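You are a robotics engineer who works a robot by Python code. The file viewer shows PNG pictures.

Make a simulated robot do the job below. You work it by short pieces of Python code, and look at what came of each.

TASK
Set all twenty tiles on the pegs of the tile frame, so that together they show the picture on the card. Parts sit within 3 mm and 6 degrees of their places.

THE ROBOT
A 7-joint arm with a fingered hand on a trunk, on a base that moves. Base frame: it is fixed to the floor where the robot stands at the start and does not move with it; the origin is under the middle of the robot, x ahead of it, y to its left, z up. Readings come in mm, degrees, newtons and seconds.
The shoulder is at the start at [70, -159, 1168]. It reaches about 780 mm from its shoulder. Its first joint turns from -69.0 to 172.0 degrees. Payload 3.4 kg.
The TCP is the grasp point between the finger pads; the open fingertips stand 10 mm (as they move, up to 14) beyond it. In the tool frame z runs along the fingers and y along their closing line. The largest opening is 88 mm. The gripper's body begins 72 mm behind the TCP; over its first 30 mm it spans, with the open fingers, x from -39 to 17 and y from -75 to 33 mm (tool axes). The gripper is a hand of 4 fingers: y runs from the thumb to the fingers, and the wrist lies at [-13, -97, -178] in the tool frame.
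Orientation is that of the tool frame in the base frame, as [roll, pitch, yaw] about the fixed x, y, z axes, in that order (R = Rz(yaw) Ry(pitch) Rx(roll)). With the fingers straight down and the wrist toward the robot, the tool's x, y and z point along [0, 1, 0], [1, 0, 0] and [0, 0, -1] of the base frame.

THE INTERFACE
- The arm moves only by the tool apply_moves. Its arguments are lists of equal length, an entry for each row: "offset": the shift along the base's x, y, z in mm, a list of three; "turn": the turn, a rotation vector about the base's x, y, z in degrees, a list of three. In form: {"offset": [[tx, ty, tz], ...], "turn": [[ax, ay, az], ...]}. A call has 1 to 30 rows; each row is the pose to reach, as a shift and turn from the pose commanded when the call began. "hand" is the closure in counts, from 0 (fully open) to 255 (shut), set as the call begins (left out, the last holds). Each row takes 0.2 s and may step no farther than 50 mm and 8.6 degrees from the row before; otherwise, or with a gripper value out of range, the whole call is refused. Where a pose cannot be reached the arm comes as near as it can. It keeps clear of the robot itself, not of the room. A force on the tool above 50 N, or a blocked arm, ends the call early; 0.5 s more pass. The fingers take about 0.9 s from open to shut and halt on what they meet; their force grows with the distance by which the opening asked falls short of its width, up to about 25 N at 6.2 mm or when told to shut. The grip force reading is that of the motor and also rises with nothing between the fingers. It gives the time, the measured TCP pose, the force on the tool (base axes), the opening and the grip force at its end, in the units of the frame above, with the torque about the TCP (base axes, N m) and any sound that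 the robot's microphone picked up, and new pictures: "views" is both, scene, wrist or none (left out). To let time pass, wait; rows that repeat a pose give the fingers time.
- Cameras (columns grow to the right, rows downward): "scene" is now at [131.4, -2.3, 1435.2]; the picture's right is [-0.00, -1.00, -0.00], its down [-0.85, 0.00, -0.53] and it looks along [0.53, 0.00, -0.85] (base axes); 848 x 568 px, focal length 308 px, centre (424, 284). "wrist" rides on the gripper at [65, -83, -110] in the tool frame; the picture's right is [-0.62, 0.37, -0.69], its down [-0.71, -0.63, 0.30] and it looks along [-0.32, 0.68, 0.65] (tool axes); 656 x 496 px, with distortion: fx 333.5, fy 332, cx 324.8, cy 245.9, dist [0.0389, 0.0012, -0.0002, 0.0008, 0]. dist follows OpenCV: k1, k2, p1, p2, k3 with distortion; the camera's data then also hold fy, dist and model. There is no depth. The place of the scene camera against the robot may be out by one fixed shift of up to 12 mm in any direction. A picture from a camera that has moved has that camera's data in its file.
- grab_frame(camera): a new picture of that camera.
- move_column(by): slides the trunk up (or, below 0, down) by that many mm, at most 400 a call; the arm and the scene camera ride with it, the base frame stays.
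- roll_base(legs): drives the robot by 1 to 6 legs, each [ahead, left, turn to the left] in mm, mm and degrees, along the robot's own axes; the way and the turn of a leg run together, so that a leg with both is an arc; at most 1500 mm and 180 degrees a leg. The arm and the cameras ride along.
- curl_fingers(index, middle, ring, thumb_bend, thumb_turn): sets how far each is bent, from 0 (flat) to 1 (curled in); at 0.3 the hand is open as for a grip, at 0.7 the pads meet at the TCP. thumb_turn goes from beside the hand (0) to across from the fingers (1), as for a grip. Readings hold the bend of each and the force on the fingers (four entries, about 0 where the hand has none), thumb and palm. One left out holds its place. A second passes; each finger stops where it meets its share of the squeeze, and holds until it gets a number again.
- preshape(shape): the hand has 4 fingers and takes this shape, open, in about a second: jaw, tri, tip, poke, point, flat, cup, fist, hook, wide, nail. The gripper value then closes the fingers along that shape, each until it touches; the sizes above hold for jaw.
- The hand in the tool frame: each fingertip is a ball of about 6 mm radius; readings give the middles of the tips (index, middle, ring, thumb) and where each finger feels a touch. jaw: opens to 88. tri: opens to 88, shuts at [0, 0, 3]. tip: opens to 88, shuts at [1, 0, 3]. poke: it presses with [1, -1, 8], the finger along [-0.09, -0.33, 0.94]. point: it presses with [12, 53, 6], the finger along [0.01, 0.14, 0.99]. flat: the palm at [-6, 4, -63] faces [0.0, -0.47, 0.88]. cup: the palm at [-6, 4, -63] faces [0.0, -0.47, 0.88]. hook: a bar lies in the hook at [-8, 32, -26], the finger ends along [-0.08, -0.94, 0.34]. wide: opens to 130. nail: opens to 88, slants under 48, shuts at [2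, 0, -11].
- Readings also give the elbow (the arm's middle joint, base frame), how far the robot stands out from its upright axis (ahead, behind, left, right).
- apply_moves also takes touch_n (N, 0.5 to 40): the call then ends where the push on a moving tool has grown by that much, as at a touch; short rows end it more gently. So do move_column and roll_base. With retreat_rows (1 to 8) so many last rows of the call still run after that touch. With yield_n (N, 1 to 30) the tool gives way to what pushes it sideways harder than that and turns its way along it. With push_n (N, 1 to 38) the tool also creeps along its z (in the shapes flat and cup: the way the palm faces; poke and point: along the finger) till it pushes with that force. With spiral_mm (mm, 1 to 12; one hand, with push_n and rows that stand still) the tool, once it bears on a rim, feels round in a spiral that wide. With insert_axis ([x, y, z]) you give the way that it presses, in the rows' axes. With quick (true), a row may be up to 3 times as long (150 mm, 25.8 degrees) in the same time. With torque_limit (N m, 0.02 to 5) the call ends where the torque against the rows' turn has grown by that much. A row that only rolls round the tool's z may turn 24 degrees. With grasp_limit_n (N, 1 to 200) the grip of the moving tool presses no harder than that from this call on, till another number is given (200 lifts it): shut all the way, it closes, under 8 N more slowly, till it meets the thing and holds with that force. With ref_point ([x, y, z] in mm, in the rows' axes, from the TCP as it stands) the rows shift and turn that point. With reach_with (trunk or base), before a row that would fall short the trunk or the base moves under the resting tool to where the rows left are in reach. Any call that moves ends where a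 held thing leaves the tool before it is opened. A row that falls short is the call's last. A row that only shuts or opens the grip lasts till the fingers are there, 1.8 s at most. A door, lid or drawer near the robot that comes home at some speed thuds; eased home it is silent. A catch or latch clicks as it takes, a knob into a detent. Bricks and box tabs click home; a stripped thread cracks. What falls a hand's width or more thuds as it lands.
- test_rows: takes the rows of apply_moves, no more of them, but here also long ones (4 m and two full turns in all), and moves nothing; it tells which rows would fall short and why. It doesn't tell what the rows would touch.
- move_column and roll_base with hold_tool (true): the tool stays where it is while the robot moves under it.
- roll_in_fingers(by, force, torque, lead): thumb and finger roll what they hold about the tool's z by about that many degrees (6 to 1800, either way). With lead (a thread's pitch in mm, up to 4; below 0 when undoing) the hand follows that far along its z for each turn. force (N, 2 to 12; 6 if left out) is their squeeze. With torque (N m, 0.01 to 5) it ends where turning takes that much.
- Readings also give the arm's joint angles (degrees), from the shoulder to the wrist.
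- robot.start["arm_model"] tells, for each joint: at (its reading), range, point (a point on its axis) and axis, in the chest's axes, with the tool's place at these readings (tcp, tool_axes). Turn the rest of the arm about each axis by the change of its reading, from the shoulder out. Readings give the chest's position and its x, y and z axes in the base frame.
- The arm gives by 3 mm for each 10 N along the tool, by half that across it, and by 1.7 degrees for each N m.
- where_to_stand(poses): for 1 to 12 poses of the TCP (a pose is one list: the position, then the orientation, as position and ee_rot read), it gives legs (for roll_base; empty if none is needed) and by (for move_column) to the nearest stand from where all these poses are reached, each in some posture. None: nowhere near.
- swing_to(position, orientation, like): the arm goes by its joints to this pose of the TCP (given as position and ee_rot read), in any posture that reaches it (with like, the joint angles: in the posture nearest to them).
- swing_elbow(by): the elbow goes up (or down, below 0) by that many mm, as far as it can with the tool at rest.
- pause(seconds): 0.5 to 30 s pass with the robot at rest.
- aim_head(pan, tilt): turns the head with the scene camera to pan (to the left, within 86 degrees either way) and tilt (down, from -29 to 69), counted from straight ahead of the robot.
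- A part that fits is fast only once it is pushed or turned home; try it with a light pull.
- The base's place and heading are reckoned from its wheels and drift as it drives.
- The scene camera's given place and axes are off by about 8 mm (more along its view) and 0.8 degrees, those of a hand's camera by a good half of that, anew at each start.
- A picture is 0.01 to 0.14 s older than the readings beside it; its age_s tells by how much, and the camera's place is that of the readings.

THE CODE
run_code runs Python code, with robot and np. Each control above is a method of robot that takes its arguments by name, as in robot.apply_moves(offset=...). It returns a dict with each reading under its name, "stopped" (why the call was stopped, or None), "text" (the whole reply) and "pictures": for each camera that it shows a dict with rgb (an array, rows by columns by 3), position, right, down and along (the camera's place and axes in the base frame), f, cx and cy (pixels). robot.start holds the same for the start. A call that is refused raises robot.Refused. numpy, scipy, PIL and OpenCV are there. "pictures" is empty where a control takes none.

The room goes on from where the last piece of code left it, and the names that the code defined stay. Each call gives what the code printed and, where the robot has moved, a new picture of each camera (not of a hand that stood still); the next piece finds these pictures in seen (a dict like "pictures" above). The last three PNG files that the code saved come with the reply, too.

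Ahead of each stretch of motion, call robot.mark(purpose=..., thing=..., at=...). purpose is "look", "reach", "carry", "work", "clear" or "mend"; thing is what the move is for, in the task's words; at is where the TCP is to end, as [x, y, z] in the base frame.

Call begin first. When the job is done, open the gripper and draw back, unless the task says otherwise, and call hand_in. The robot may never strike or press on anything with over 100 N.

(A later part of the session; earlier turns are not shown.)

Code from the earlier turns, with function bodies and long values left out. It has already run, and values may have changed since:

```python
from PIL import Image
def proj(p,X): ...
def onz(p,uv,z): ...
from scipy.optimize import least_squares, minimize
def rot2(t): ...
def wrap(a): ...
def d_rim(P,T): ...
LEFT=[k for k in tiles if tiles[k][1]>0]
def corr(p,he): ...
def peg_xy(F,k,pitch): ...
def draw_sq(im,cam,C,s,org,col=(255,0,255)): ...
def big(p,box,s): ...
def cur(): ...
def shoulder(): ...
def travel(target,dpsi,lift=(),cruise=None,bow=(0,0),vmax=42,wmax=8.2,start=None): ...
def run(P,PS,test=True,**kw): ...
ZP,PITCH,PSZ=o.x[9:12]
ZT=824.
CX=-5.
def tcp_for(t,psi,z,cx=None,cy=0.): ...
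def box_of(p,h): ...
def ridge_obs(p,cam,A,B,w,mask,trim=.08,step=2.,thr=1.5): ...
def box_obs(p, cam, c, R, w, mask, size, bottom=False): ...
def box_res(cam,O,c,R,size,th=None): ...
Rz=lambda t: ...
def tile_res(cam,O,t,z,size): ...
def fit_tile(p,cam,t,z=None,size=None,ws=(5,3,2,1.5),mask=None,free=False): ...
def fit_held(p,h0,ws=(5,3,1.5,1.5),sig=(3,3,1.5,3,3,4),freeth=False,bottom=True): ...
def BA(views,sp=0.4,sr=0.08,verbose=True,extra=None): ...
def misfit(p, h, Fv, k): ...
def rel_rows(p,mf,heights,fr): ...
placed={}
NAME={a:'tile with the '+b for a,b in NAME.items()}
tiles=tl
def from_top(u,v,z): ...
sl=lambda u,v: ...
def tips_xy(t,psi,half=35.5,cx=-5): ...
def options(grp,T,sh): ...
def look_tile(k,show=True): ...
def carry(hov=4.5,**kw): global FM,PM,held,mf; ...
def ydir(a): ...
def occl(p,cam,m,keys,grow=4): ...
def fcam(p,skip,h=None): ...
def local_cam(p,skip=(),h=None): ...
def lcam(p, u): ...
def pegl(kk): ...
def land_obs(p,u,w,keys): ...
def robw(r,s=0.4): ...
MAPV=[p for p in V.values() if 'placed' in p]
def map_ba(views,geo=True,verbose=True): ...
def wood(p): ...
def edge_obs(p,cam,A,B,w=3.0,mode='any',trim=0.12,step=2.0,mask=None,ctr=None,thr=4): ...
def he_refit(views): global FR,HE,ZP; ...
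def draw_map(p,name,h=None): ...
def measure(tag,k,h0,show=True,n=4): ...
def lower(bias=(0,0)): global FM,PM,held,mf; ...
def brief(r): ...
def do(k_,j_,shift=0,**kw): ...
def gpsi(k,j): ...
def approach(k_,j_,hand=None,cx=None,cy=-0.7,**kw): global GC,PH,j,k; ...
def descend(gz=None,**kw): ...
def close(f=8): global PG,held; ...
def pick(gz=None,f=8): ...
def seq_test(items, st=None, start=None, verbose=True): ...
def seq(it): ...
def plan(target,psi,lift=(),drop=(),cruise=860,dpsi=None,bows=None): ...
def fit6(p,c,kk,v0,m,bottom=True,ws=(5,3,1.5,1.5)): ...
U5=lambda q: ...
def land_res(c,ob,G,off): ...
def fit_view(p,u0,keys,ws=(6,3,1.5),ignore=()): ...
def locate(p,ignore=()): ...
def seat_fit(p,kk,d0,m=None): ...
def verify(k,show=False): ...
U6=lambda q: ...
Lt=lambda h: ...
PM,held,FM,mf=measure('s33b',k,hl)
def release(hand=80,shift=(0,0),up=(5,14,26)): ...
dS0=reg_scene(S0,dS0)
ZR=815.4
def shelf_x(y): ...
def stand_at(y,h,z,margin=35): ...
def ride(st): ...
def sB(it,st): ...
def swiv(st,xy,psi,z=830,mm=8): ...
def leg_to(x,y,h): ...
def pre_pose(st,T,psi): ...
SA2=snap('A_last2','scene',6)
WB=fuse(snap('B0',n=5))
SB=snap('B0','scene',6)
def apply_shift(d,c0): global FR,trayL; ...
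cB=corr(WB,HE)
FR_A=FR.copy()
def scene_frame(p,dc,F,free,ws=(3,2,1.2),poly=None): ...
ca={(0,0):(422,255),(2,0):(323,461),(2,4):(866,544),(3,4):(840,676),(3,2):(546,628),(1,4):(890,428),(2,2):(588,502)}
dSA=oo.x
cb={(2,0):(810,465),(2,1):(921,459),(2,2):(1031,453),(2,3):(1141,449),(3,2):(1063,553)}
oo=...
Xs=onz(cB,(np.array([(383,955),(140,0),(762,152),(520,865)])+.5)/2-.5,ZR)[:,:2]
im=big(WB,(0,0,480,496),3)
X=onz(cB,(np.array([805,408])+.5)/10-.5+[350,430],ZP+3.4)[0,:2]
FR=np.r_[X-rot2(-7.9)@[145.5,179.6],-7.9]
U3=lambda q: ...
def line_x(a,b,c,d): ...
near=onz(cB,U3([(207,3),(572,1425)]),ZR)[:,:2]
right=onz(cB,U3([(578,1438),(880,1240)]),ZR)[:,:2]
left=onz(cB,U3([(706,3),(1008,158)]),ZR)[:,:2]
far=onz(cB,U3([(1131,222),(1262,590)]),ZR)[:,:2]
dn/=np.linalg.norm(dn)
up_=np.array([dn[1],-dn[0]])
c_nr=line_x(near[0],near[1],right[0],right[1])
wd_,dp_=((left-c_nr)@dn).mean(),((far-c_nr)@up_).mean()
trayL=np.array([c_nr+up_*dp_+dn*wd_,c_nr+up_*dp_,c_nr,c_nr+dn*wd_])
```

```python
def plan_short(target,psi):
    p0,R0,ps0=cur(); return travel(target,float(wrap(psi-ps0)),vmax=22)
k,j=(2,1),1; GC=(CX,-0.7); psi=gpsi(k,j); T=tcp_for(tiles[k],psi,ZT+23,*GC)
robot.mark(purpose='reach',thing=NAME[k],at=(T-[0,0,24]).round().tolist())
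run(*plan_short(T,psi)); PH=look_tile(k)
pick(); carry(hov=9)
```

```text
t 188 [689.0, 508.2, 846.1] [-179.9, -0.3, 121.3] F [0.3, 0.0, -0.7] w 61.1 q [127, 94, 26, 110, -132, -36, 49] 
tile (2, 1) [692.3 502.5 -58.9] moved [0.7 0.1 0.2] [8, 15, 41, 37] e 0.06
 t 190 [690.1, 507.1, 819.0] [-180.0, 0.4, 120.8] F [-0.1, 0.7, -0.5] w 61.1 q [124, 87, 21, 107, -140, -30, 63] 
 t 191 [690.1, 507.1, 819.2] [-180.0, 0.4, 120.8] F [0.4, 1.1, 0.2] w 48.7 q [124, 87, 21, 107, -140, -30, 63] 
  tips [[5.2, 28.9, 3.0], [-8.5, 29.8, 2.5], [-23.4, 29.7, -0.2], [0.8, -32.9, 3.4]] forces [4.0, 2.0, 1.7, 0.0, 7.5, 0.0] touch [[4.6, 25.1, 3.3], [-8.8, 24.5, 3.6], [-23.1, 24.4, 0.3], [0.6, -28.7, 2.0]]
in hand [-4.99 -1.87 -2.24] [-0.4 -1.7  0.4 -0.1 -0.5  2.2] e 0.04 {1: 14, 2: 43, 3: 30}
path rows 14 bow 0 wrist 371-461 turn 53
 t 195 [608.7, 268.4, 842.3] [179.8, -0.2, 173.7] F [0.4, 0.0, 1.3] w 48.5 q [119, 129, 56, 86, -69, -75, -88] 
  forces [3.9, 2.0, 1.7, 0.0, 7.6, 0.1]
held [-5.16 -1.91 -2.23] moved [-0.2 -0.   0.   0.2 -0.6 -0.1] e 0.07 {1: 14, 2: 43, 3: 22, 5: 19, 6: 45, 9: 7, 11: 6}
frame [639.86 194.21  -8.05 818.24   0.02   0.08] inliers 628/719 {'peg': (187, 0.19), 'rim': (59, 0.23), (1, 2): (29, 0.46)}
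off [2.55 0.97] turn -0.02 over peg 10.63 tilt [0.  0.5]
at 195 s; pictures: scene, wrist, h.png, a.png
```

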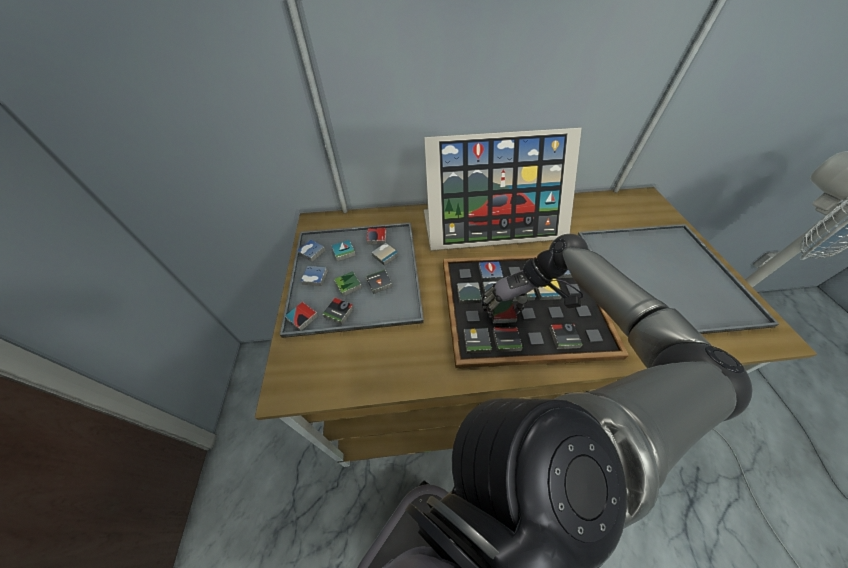

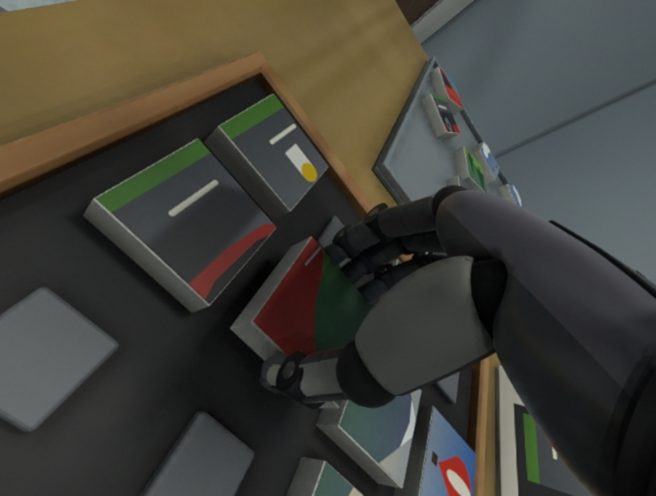

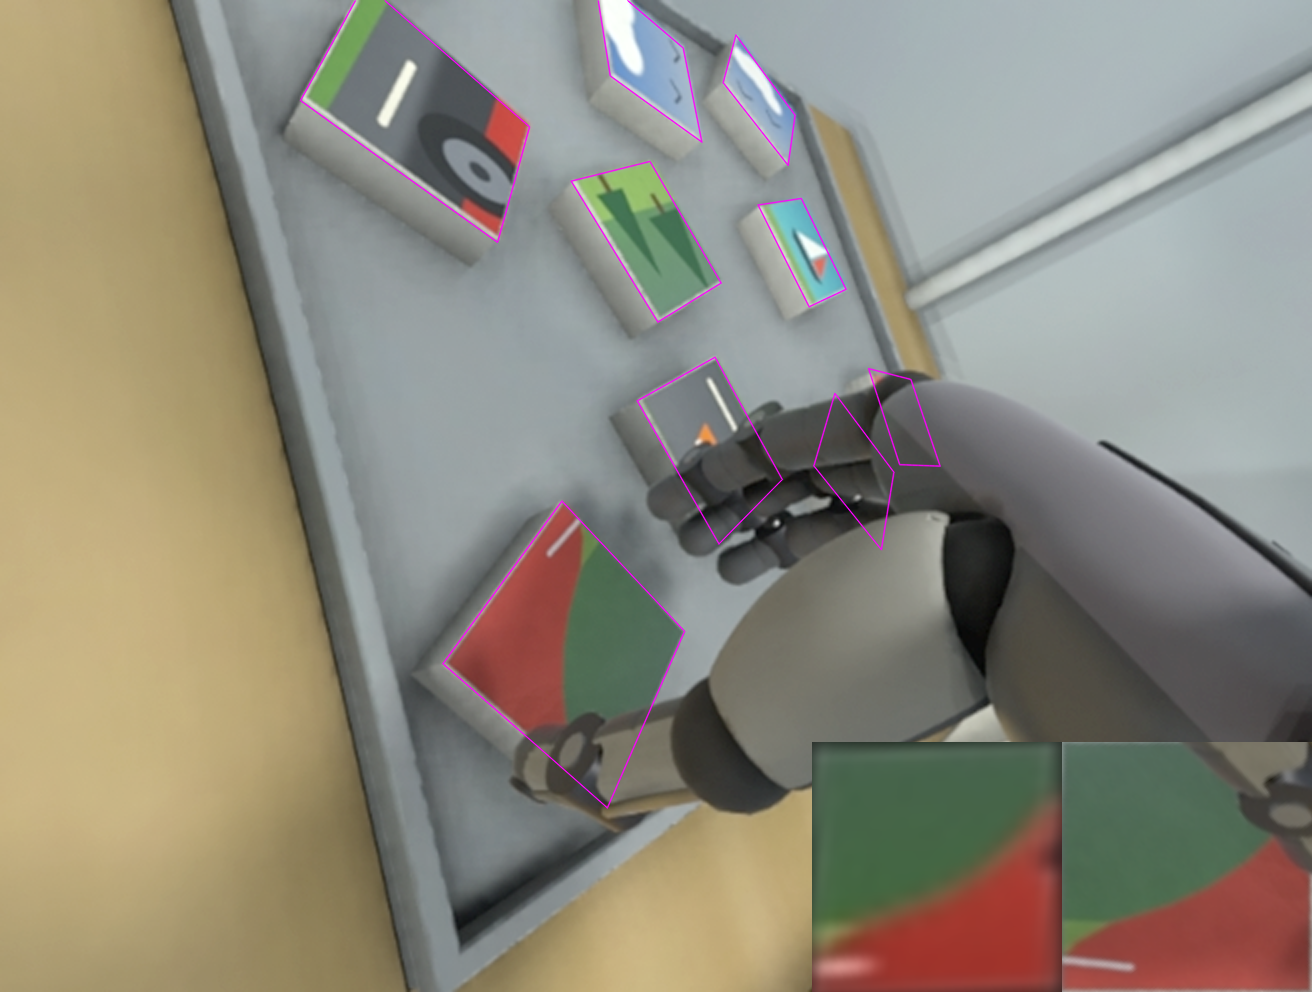

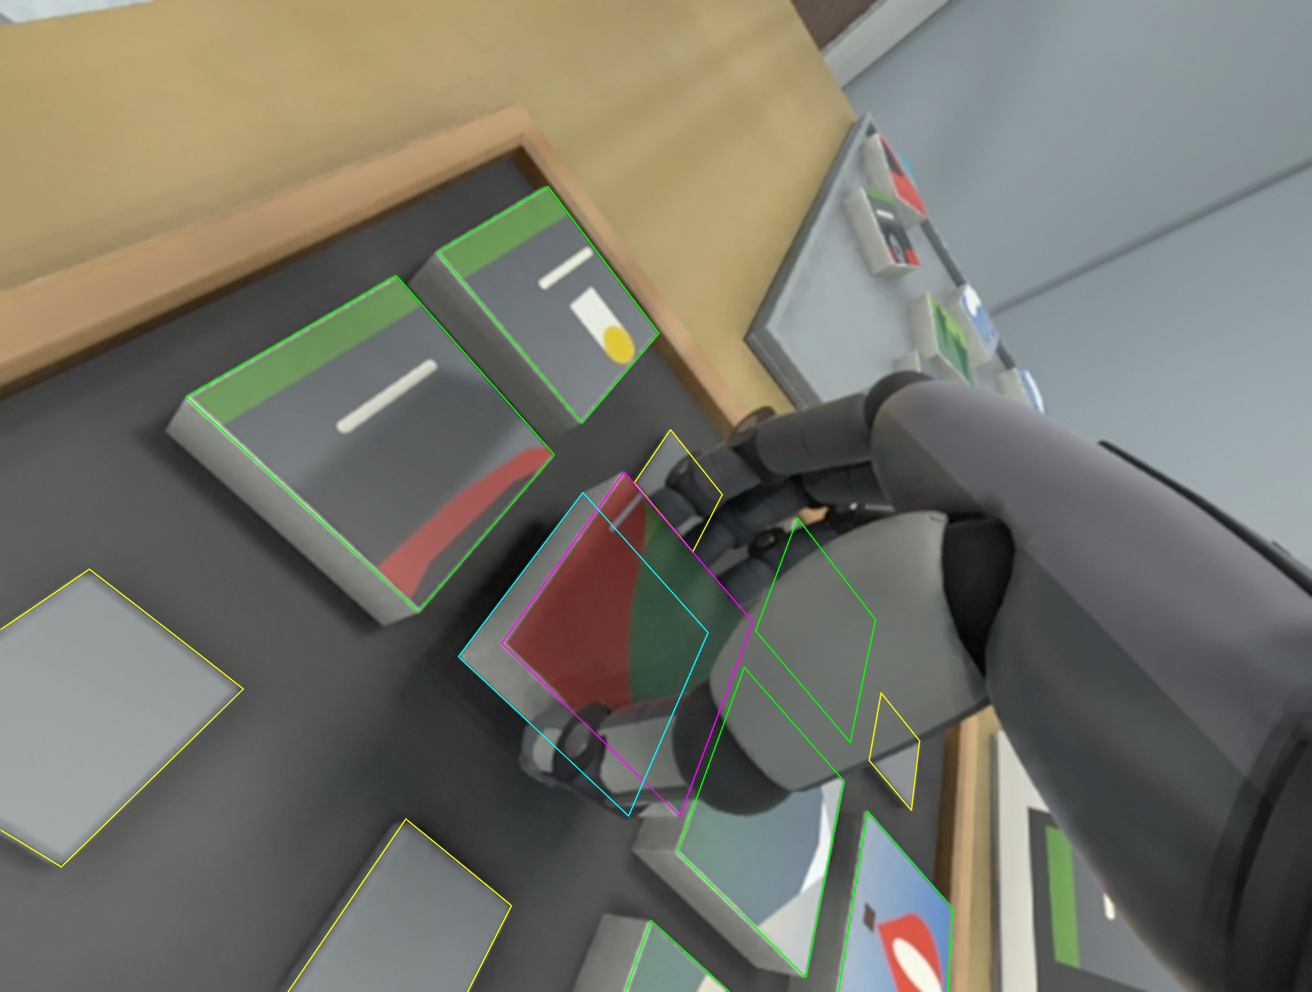

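```python
FR=FM[:3].copy(); lower(); release(); verify(k); FR=(FR+MAPV[-1]['u'][:3])/2
print(seq([((2,0),1),((3,2),0)]))
approach((2,0),1); pick(); carry(); lower()
```

```text
t 197 [611.7, 270.5, 826.6] [179.8, -0.6, 173.6] F [-0.8, 0.3, -0.1] w 48.5 q [121, 127, 52, 82, -68, -73, -90] STOP stopped in row 9: the force on the tool changed by as much a
  forces [3.9, 2.0, 1.8, 0.0, 7.6, 0.1] [[5.3, 25.4, 3.1], [-8.8, 24.8, 3.2], [-22.8, 24.3, 0.0], [0.1, -28.1, 1.8]]
held [-5.27 -1.98 -2.27] moved [-0.1 -0.1 -0.  -0.1 -0.3 -0.1] e 0.08 {1: 14, 2: 43, 3: 31, 5: 19, 6: 17, 9: 6}
frame [640.   194.13  -8.1  817.97   0.03   0.09] inliers 608/754 {'peg': (199, 0.18), 'rim': (70, 0.15), (1, 2): (20, 0.54), (3, 0): (136, 0.38)}
off [-0.6  -0.41] turn -0.09 over peg -5.21 tilt [-0.1  0.3]
 t 198 [610.4, 270.8, 824.9] [179.8, -0.6, 173.6] F [-0.2, -0.6, 0.0] w 60.8 q [121, 127, 52, 83, -68, -73, -90] 
  tips y [35.5, 36.1, 35.8, -37.9] forces [0.1, 0.1, 0.0, 0.0, 0.0, 0.0] None
 t 200 [610.5, 270.6, 853.9] [179.8, -0.6, 173.6] F [-0.5, -0.9, -0.6] w 60.5 q [117, 128, 58, 86, -68, -75, -87] 
frame [638.95 194.52  -8.14 818.     0.08   0.02] inliers 629/717 {'peg': (189, 0.17), 'rim': (51, 0.25), (1, 2): (27, 0.41)}
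SEATED (2, 1) dx dy top turn [ 0.18  0.46 10.79  0.12] e 0.08 96
ok
path rows 13 bow 0 wrist 411-483 turn -64
 t 204 [787.6, 633.1, 844.3] [-179.9, 0.0, 110.5] F [0.0, 0.0, 0.8] w 60.5 q [100, 53, 42, 77, -117, -31, 71] 
tile (2, 0) [788.4 627.6 -69.8] moved [ 1.5 -0.3  0.2] [8, 16, 42, 37] e 0.06
 t 205 [788.2, 632.6, 819.8] [-179.8, -0.1, 110.0] F [0.4, 0.6, 1.1] w 60.5 q [97, 51, 42, 75, -120, -29, 75] 
 t 206 [788.0, 632.7, 819.8] [-179.8, -0.1, 110.0] F [0.5, 0.6, -0.2] w 50.0 q [97, 51, 42, 75, -120, -29, 75] 
  tips [[4.4, 31.7, 2.9], [-10.1, 31.5, 2.2], [-22.3, 30.7, -0.2], [-0.2, -32.2, 3.4]] forces [2.6, 2.2, 1.1, 0.0, 5.9, 0.0] touch [[5.5, 27.4, 3.6], [-8.6, 27.0, 3.1], [-23.0, 26.0, 0.1], [0.5, -27.2, 2.7]]
in hand [-4.48 -0.42 -1.9 ] [ 1.  -0.2  0.4  0.1  0.2  1.3] e 0.06 {1: 15, 2: 43, 3: 37}
path rows 16 bow 0 wrist 408-489 turn 63
 t 210 [618.5, 334.2, 839.5] [179.9, -0.2, 172.6] F [-1.3, 0.0, -0.6] w 49.3 q [121, 126, 51, 94, -72, -66, -77] 
  forces [3.9, 2.4, 1.3, 0.1, 7.6, 0.0]
held [-5.04 -0.3  -1.51] moved [-0.6  0.1  0.4  0.1  0.3  0.4] e 0.05 {1: 15, 2: 43, 3: 30, 5: 19, 6: 44, 9: 5, 11: 5}
frame [639.23 194.18  -7.98 817.85   0.12  -0.01] inliers 486/626 {'peg': (48, 0.23), 'rim': (52, 0.33)}
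off [1.86 1.34] turn 0.97 over peg 6.76 tilt [-0.2 -0.6]
 t 213 [622.1, 336.4, 826.2] [-179.9, 0.9, 173.8] F [-1.5, 0.4, -0.6] w 49.3 q [122, 125, 48, 93, -72, -65, -80] STOP stopped in row 9: the force on the tool changed by as much a
  forces [3.9, 2.5, 1.2, 0.1, 7.5, 0.0] [[5.0, 27.3, 4.4], [-9.0, 26.6, 4.3], [-22.9, 25.7, 0.6], [0.6, -27.3, 3.2]]
held [-5.11 -0.1  -1.32] moved [-0.1  0.2  0.2 -0.2 -0.1  0.1] e 0.09 {1: 15, 2: 43, 3: 32, 5: 13, 6: 29, 9: 3, 11: 3}
frame [640.62 195.3   -7.9  817.76   0.12   0.02] inliers 462/617 {'peg': (39, 0.28), 'rim': (53, 0.39), (3, 1): (120, 0.28)}
off [-0.79 -0.8 ] turn -0.03 over peg -5.62 tilt [-0.3  0.5]
at 213 s; pictures: scene, wrist, h.png, a.png
```

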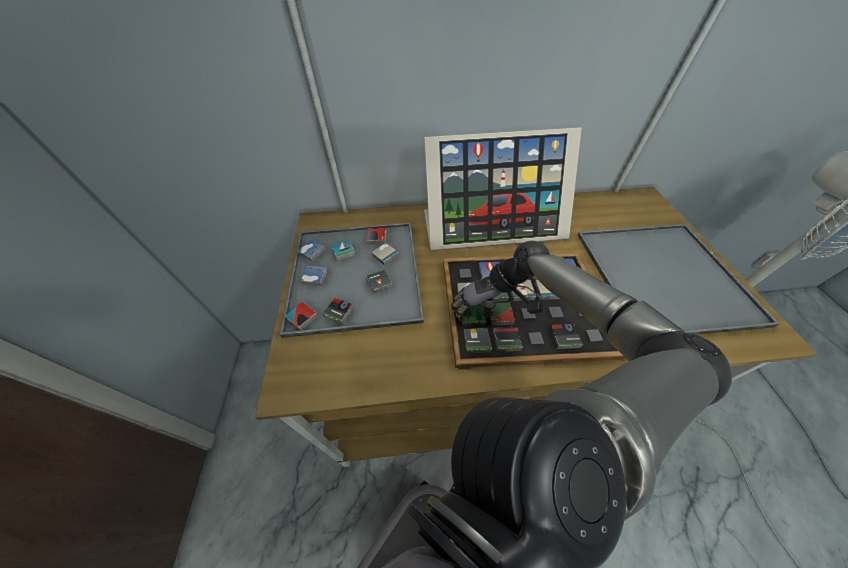

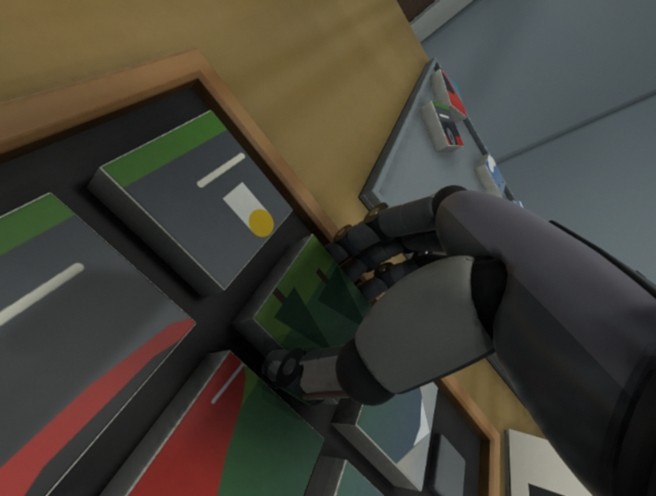

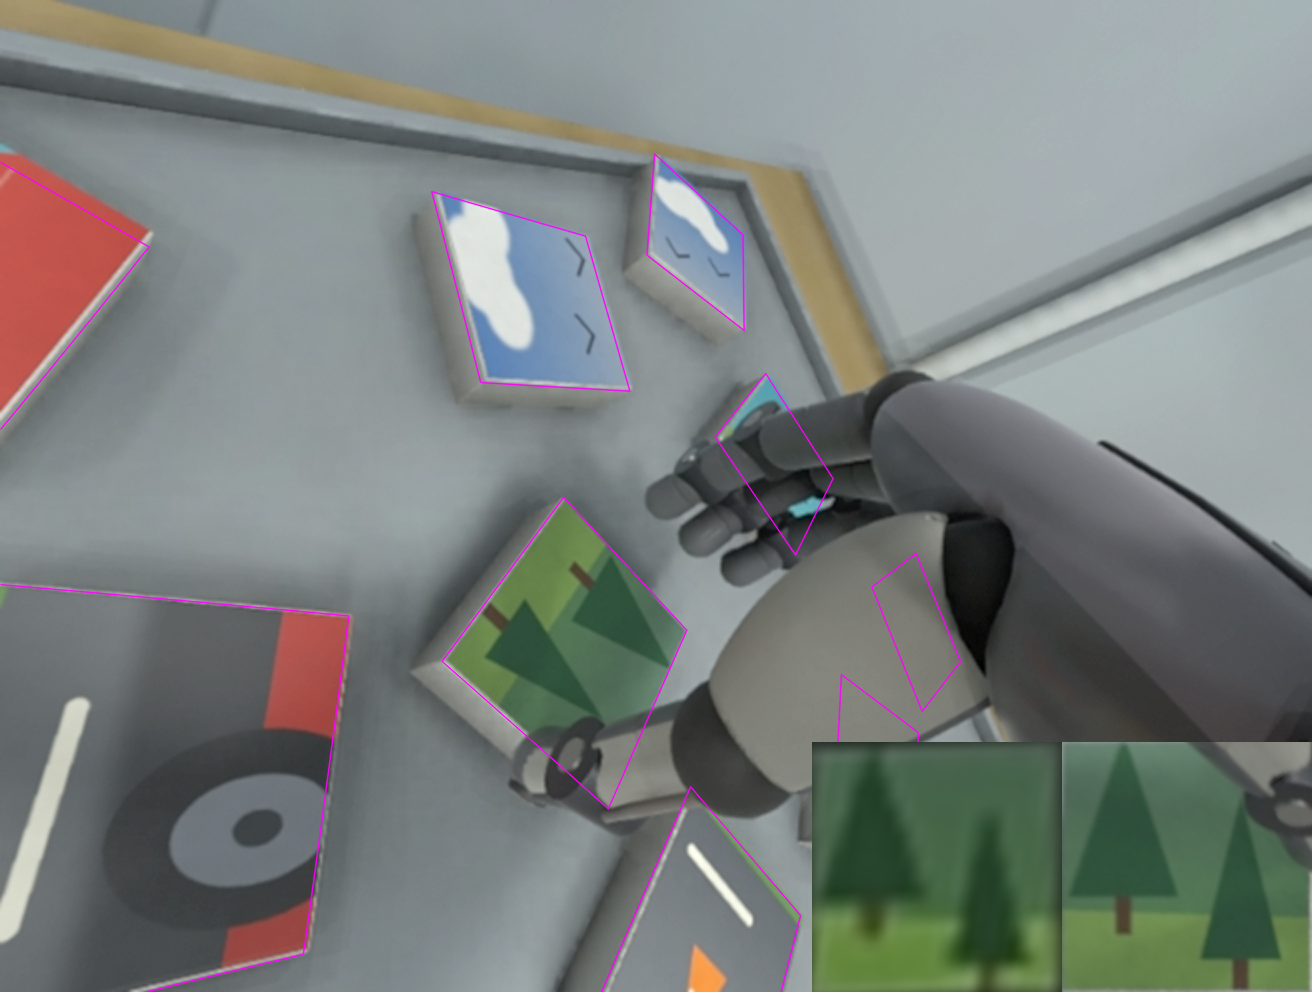

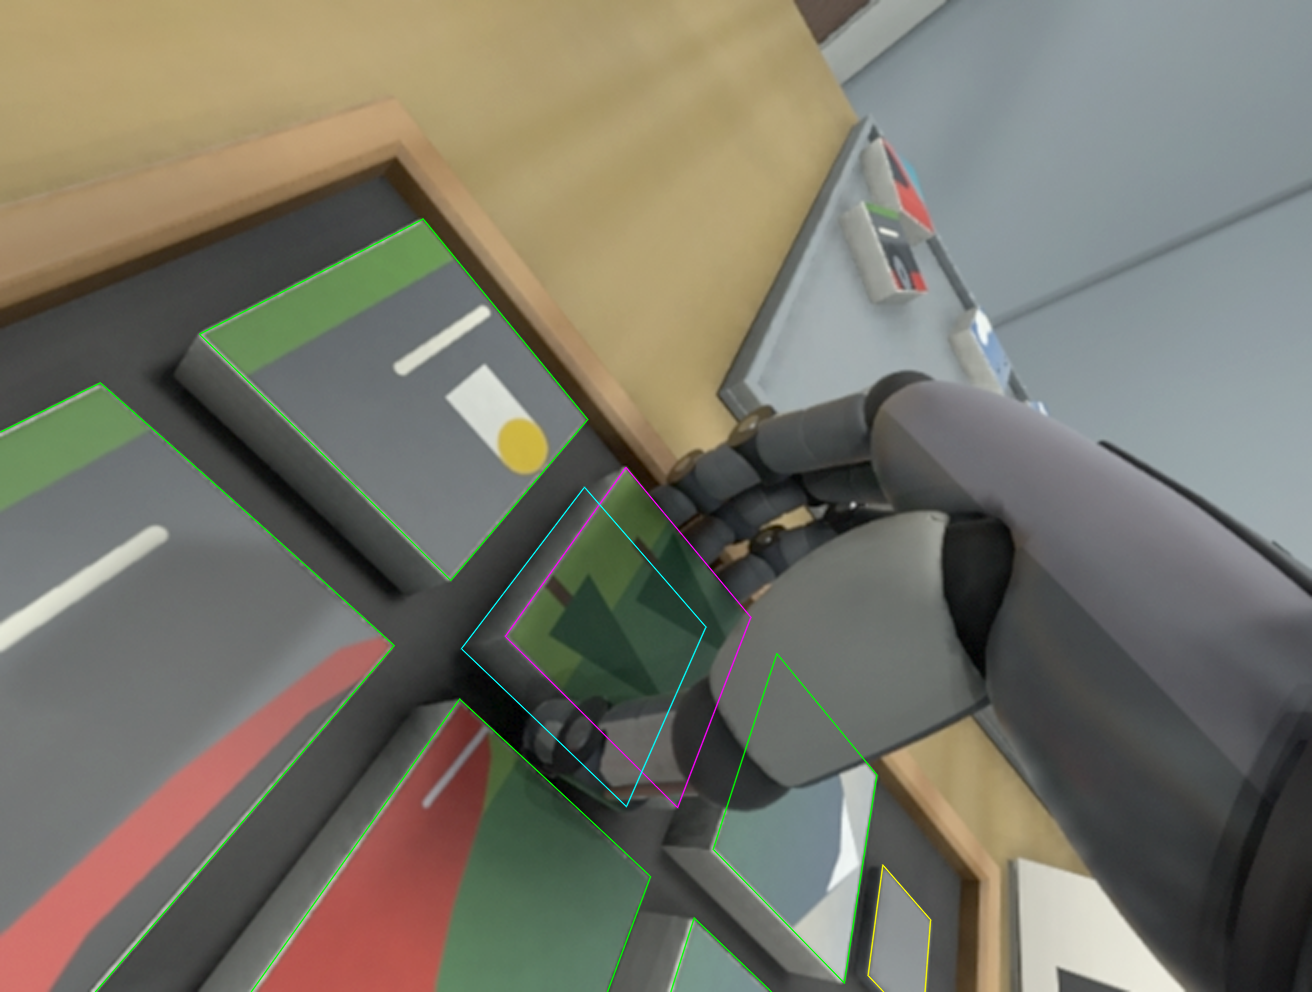

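```python
print(k)
release(hand=94, shift=ydir(1.0))
verify(k)
```

```text
(2, 0)
 t 214 [622.4, 336.4, 826.2] [-179.9, 0.9, 173.8] F [-0.2, -0.1, 0.1] w 54.5 q [122, 125, 48, 93, -72, -65, -80] 
  tips y [32.9, 33.4, 33.0, -34.0] forces [0.0, 0.0, 0.1, 0.1, 0.1, 0.1] None
 t 215 [620.6, 336.8, 852.5] [180.0, 0.9, 173.8] F [-0.3, 0.6, -0.1] w 55.5 q [119, 125, 54, 95, -72, -67, -77] 
frame [639.22 194.02  -7.93 818.17   0.13  -0.06] inliers 528/670 {'peg': (44, 0.17), 'rim': (80, 0.34), (1, 1): (36, 0.6), (2, 1): (122, 0.28)}
SEATED (2, 0) dx dy top turn [ 0.32  0.68 10.73  0.08] e 0.17 105
at 215 s; pictures: scene, wrist
```

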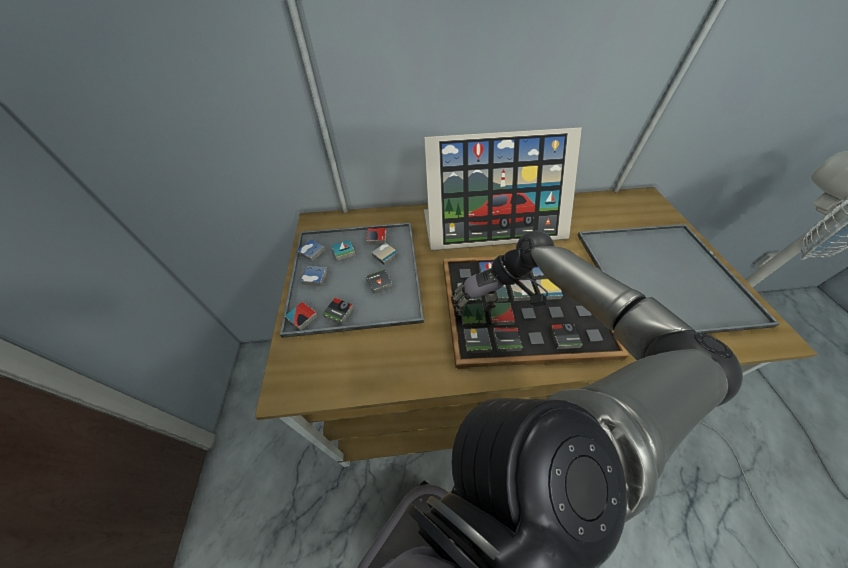

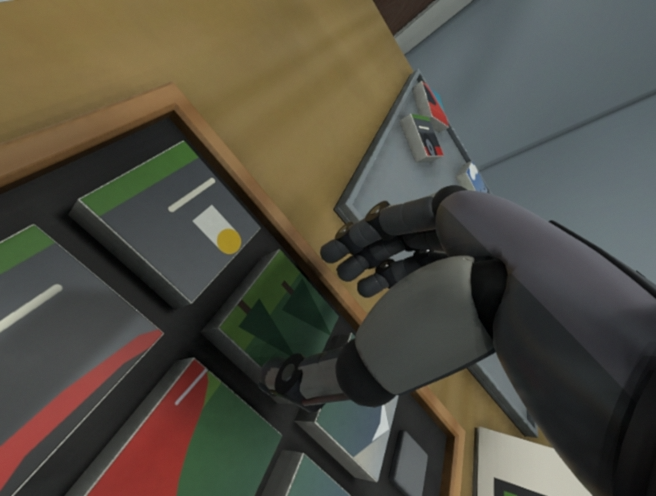

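```python
print(placed)
print(seq([((3,2),0)]))
```

```text
{(0, 1): array([ 0.67806466, -0.19647736, 10.33078485,  0.04119655]), (1, 2): array([-0.15046999, -0.38729301, 10.89028013,  0.05436179]), (1, 1): array([ 0.49130436,  0.45749397, 10.82773949,  0.0776241 ]), (1, 0): array([-0.29034469,  0.25722722, 11.25736949, -0.07096615]), (1, 3): array([ 0.1109011 , -0.21498177, 11.20087308,  0.03783219]), (3, 0): array([-0.51731844,  0.24594255, 11.01506505,  0.093496  ]), (0, 3): array([-0.38864723, -0.29448242, 10.95892475,  0.07511929]), (0, 4): array([-0.22631442, -0.85096514, 10.85639229, -0.00570004]), (3, 1): array([-0.26297985, -0.2046431 , 10.39530233,  0.04979661]), (3, 3): array([-0.23215852,  0.54764119, 10.45734325, -0.24659648]), (2, 1): array([ 0.18303523,  0.4602406 , 10.79347612,  0.11992997]), (2, 0): array([ 0.31988858,  0.67674094, 10.72799702,  0.0781841 ])}
ok
at 215 s; pictures: scene, wrist
```

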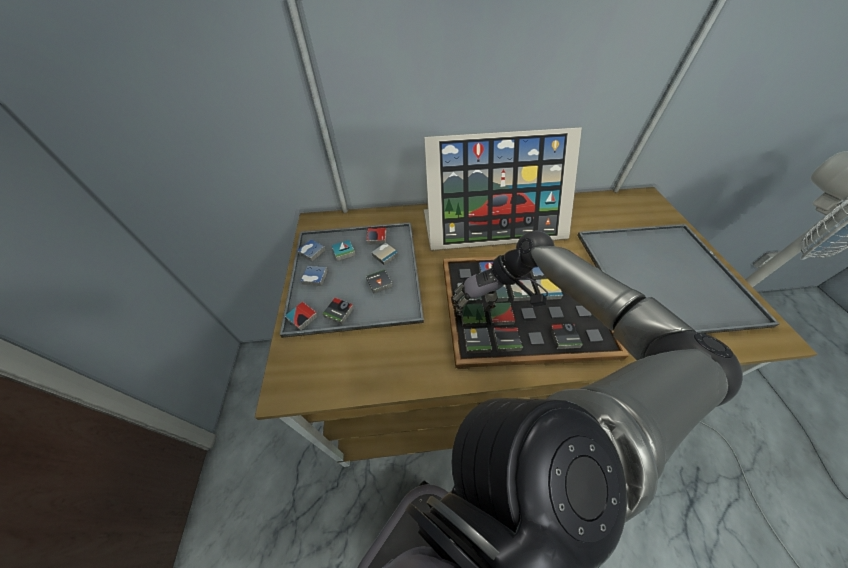

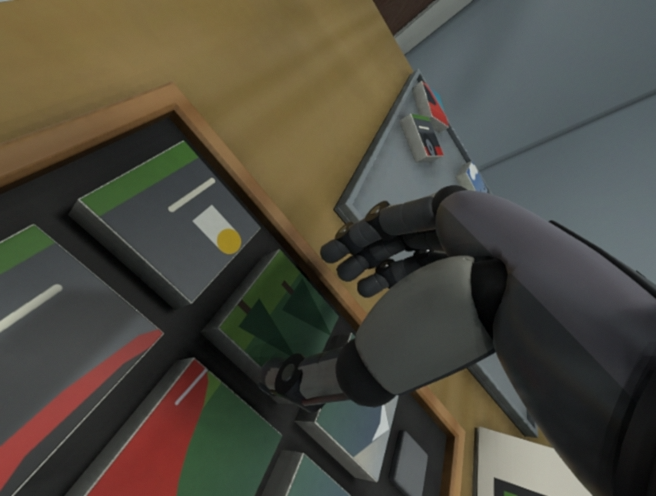

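```python
approach((3,2),0)
```

```text
path rows 17 bow 0 wrist 342-466 turn -118
 t 219 [706.9, 660.7, 844.7] [180.0, -0.2, 55.5] F [0.7, -0.3, 1.0] w 60.9 q [102, 35, 41, 83, -108, -71, 131] 
tile (3, 2) [704.3 655.7 -34.5] moved [-0.   1.5  0.1] [38, 8, 13, 41] e 0.04
at 219 s; pictures: scene, wrist, h.png
```

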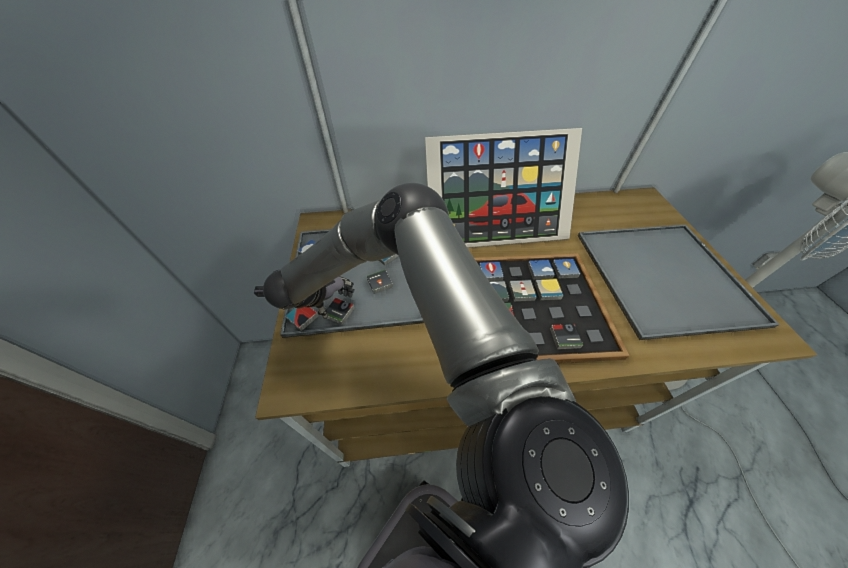

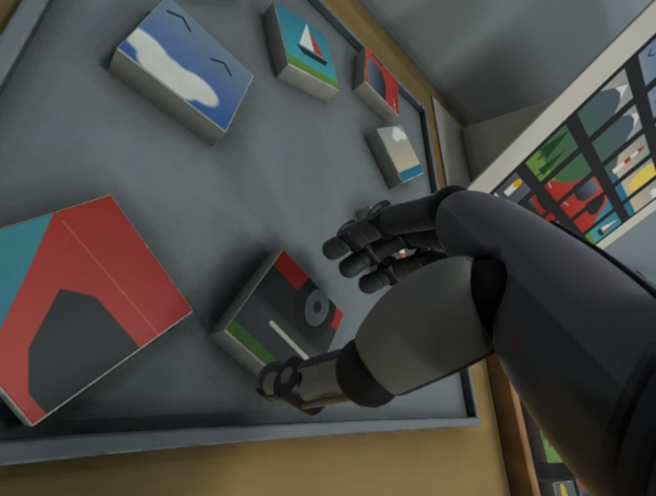

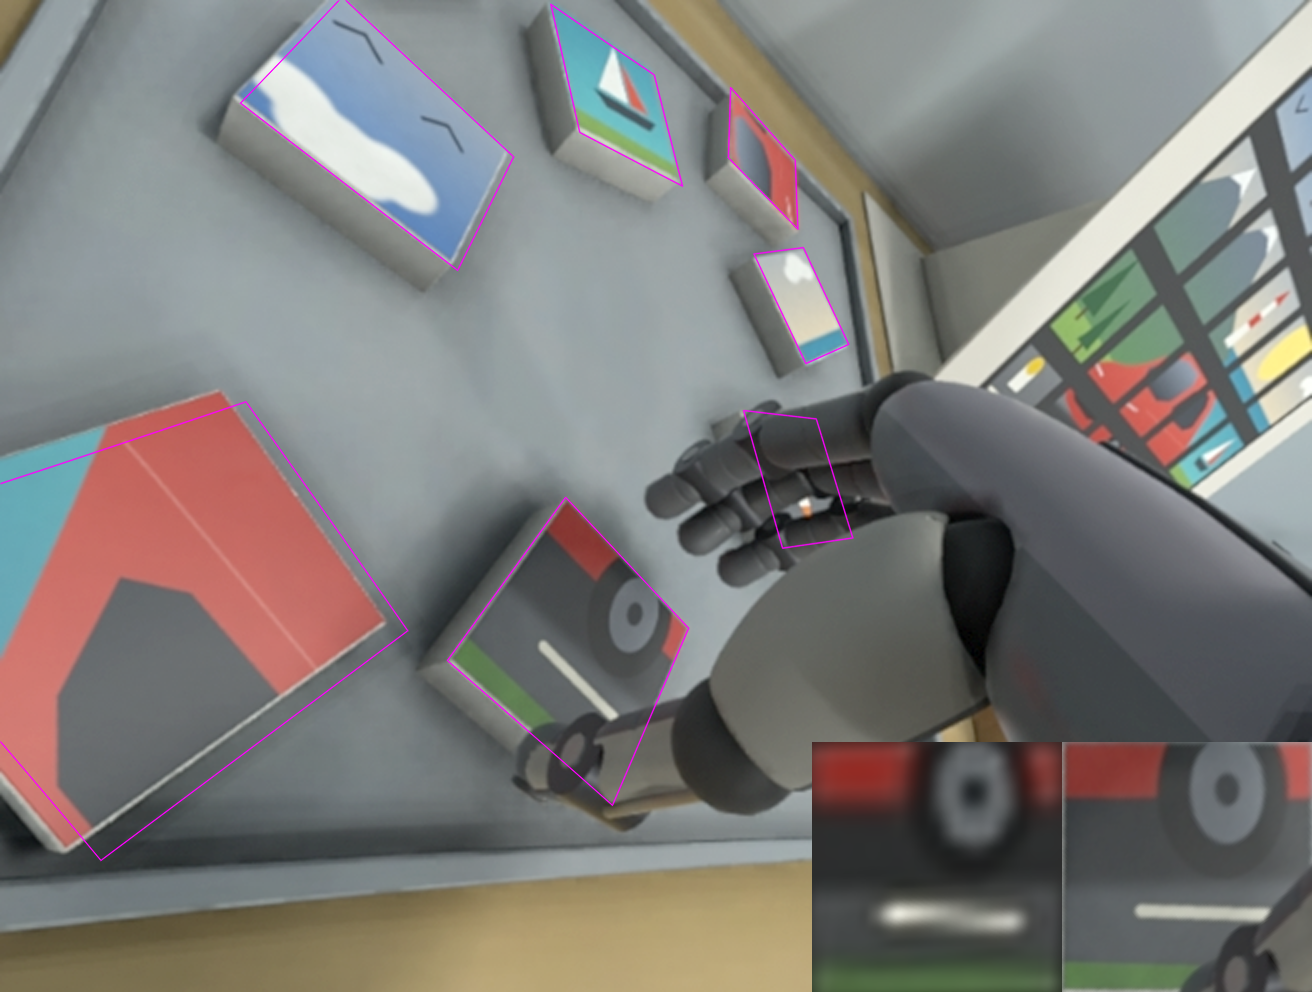

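```python
p_h32=seen['wrist']
pick()
carry()
```

```text
t 221 [710.0, 656.4, 820.8] [-179.7, -0.1, 55.5] F [0.1, 0.3, -0.1] w 60.9 q [100, 34, 40, 81, -108, -68, 132] 
 t 222 [710.0, 656.3, 820.9] [-179.7, -0.2, 55.5] F [-0.3, -0.4, -0.2] w 49.7 q [100, 34, 40, 82, -108, -68, 132] 
  tips [[4.2, 30.9, 3.9], [-8.8, 31.2, 3.2], [-22.8, 30.2, 0.3], [0.5, -32.4, 3.4]] forces [3.7, 1.9, 1.5, 0.0, 7.2, 0.0] touch [[5.1, 27.8, 4.0], [-8.3, 26.0, 2.6], [-23.0, 24.8, 0.1], [-0.2, -27.9, 2.5]]
in hand [-2.85 -2.69 -1.73] [ 1.2  0.6 -0.3 -3.   0.4  1.2] e 0.05 {0: 35, 2: 6, 3: 46}
path rows 21 bow 80 wrist 318-471 turn 28
 t 228 [541.1, 210.8, 837.7] [179.9, 0.2, 82.9] F [0.2, 0.1, -0.1] w 48.9 q [78, 146, 58, 123, -146, -24, 62] 
  forces [3.9, 2.4, 1.2, 0.1, 7.5, 0.0]
held [-3.22 -0.79 -0.9 ] moved [-0.4  1.9  0.8  3.4 -1.6  1. ] e 0.05 {0: 32, 2: 17, 3: 43, 6: 22, 7: 44, 8: 6, 10: 4}
frame [638.72 193.97  -8.07 818.3    0.07  -0.15] inliers 971/1105 {'peg': (106, 0.2), 'rim': (112, 0.17), (1, 0): (55, 0.28), (0, 3): (16, 0.45)}
off [-1.71  0.12] turn 1.21 over peg 4.84 tilt [ 1.5 -0.1]
at 228 s; pictures: scene, wrist, a.png
```

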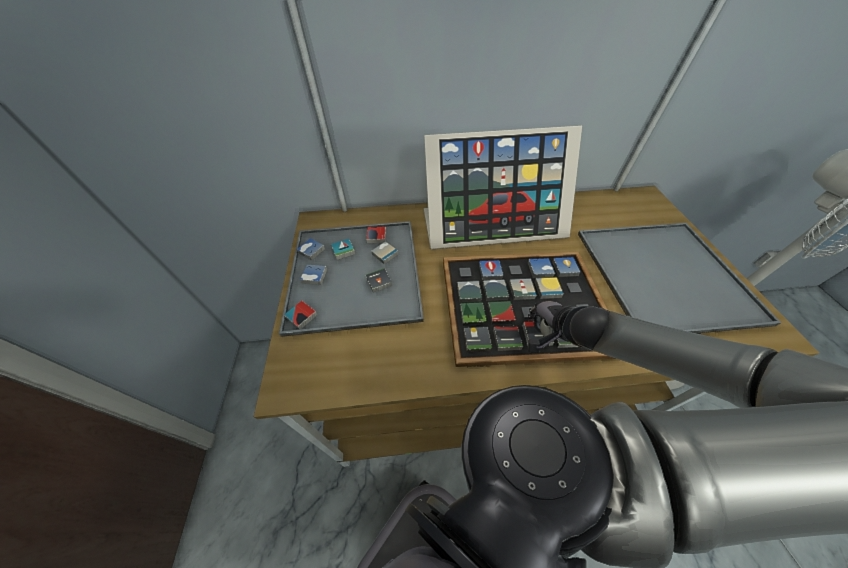

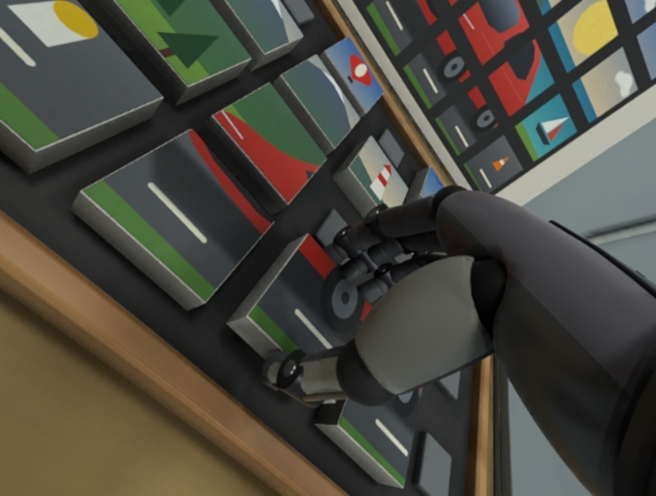

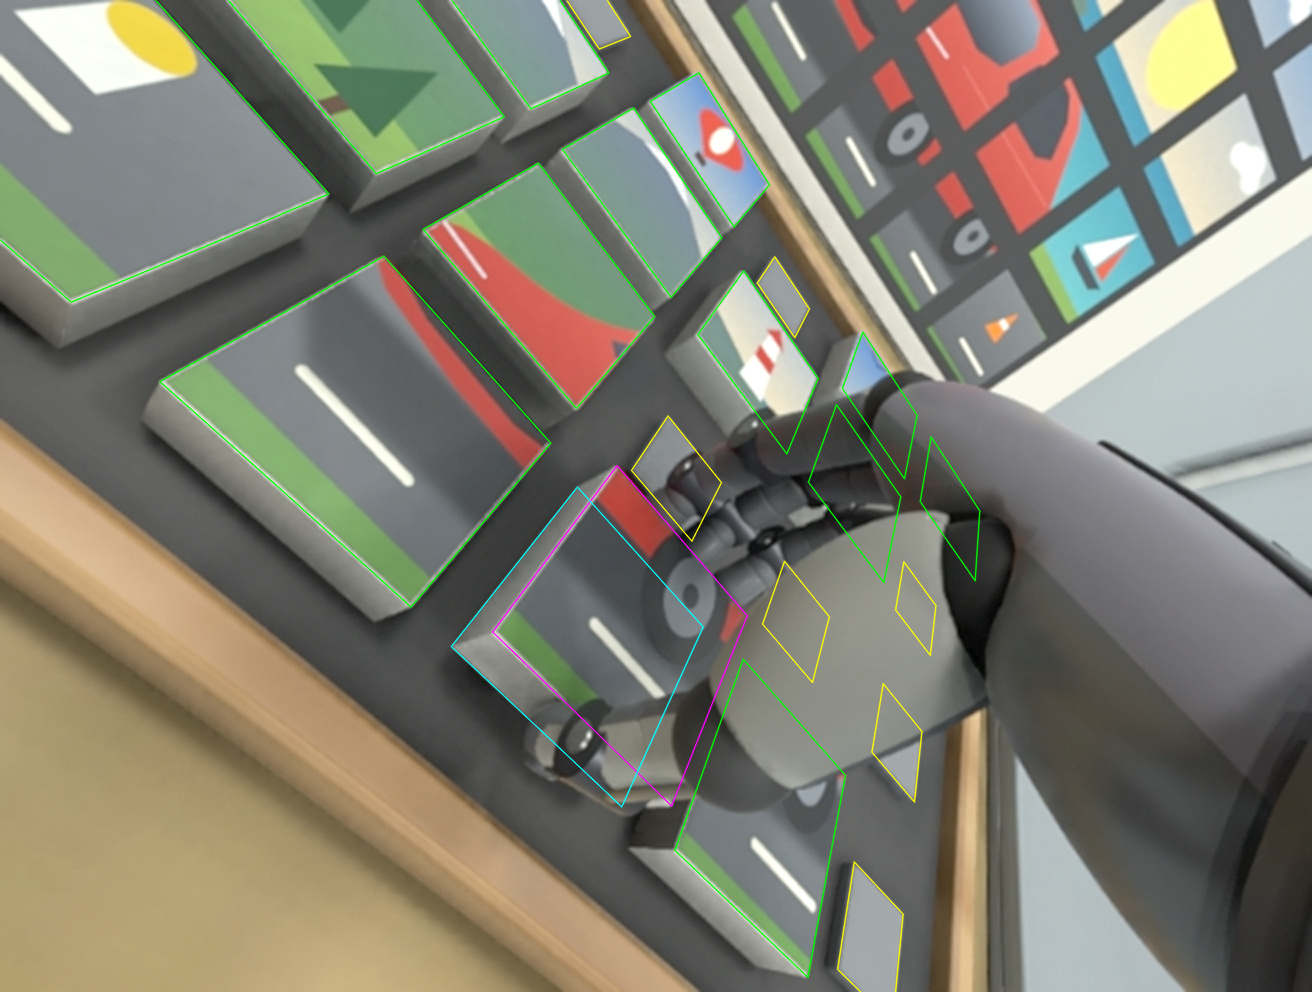

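```python
lower()
```

```text
t 229 [539.9, 212.0, 829.5] [179.8, -1.2, 84.4] F [0.5, 0.2, -0.5] w 48.6 q [78, 146, 56, 122, -146, -21, 61] STOP stopped in row 7: the force on the tool changed by as much a
  forces [3.8, 2.5, 1.4, 0.0, 7.6, 0.0] [[3.7, 26.9, 3.3], [-9.1, 26.1, 1.3], [-21.4, 25.0, 0.1], [0.4, -28.1, 1.9]]
held [-3.68 -0.51 -1.08] moved [-0.5  0.3 -0.2 -0.9  1.2  0. ] e 0.06 {0: 36, 2: 17, 3: 43, 6: 22, 7: 44, 8: 6}
frame [639.93 194.65  -8.03 818.12   0.03  -0.2 ] inliers 924/1068 {'peg': (105, 0.19), 'rim': (116, 0.24), (0, 1): (15, 0.36), (1, 0): (52, 0.29), (0, 3): (11, 0.66)}
off [0.2  0.47] turn -0.18 over peg -2.13 tilt [-0.8  1.2]
Traceback (most recent call last):
  File "code82", line 1, in <module>
    lower()
    ~~~~~^^
  File "code43", line 59, in lower
    assert mf[2]<-3.8 and np.abs(mf[3][:2]).max()<2.5,'not down'
           ^^^^^^^^^^^^^^^^^^^^^^^^^^^^^^^^^^^^^^^^^^
AssertionError: not down
at 229 s; pictures: scene, wrist, a.png
```

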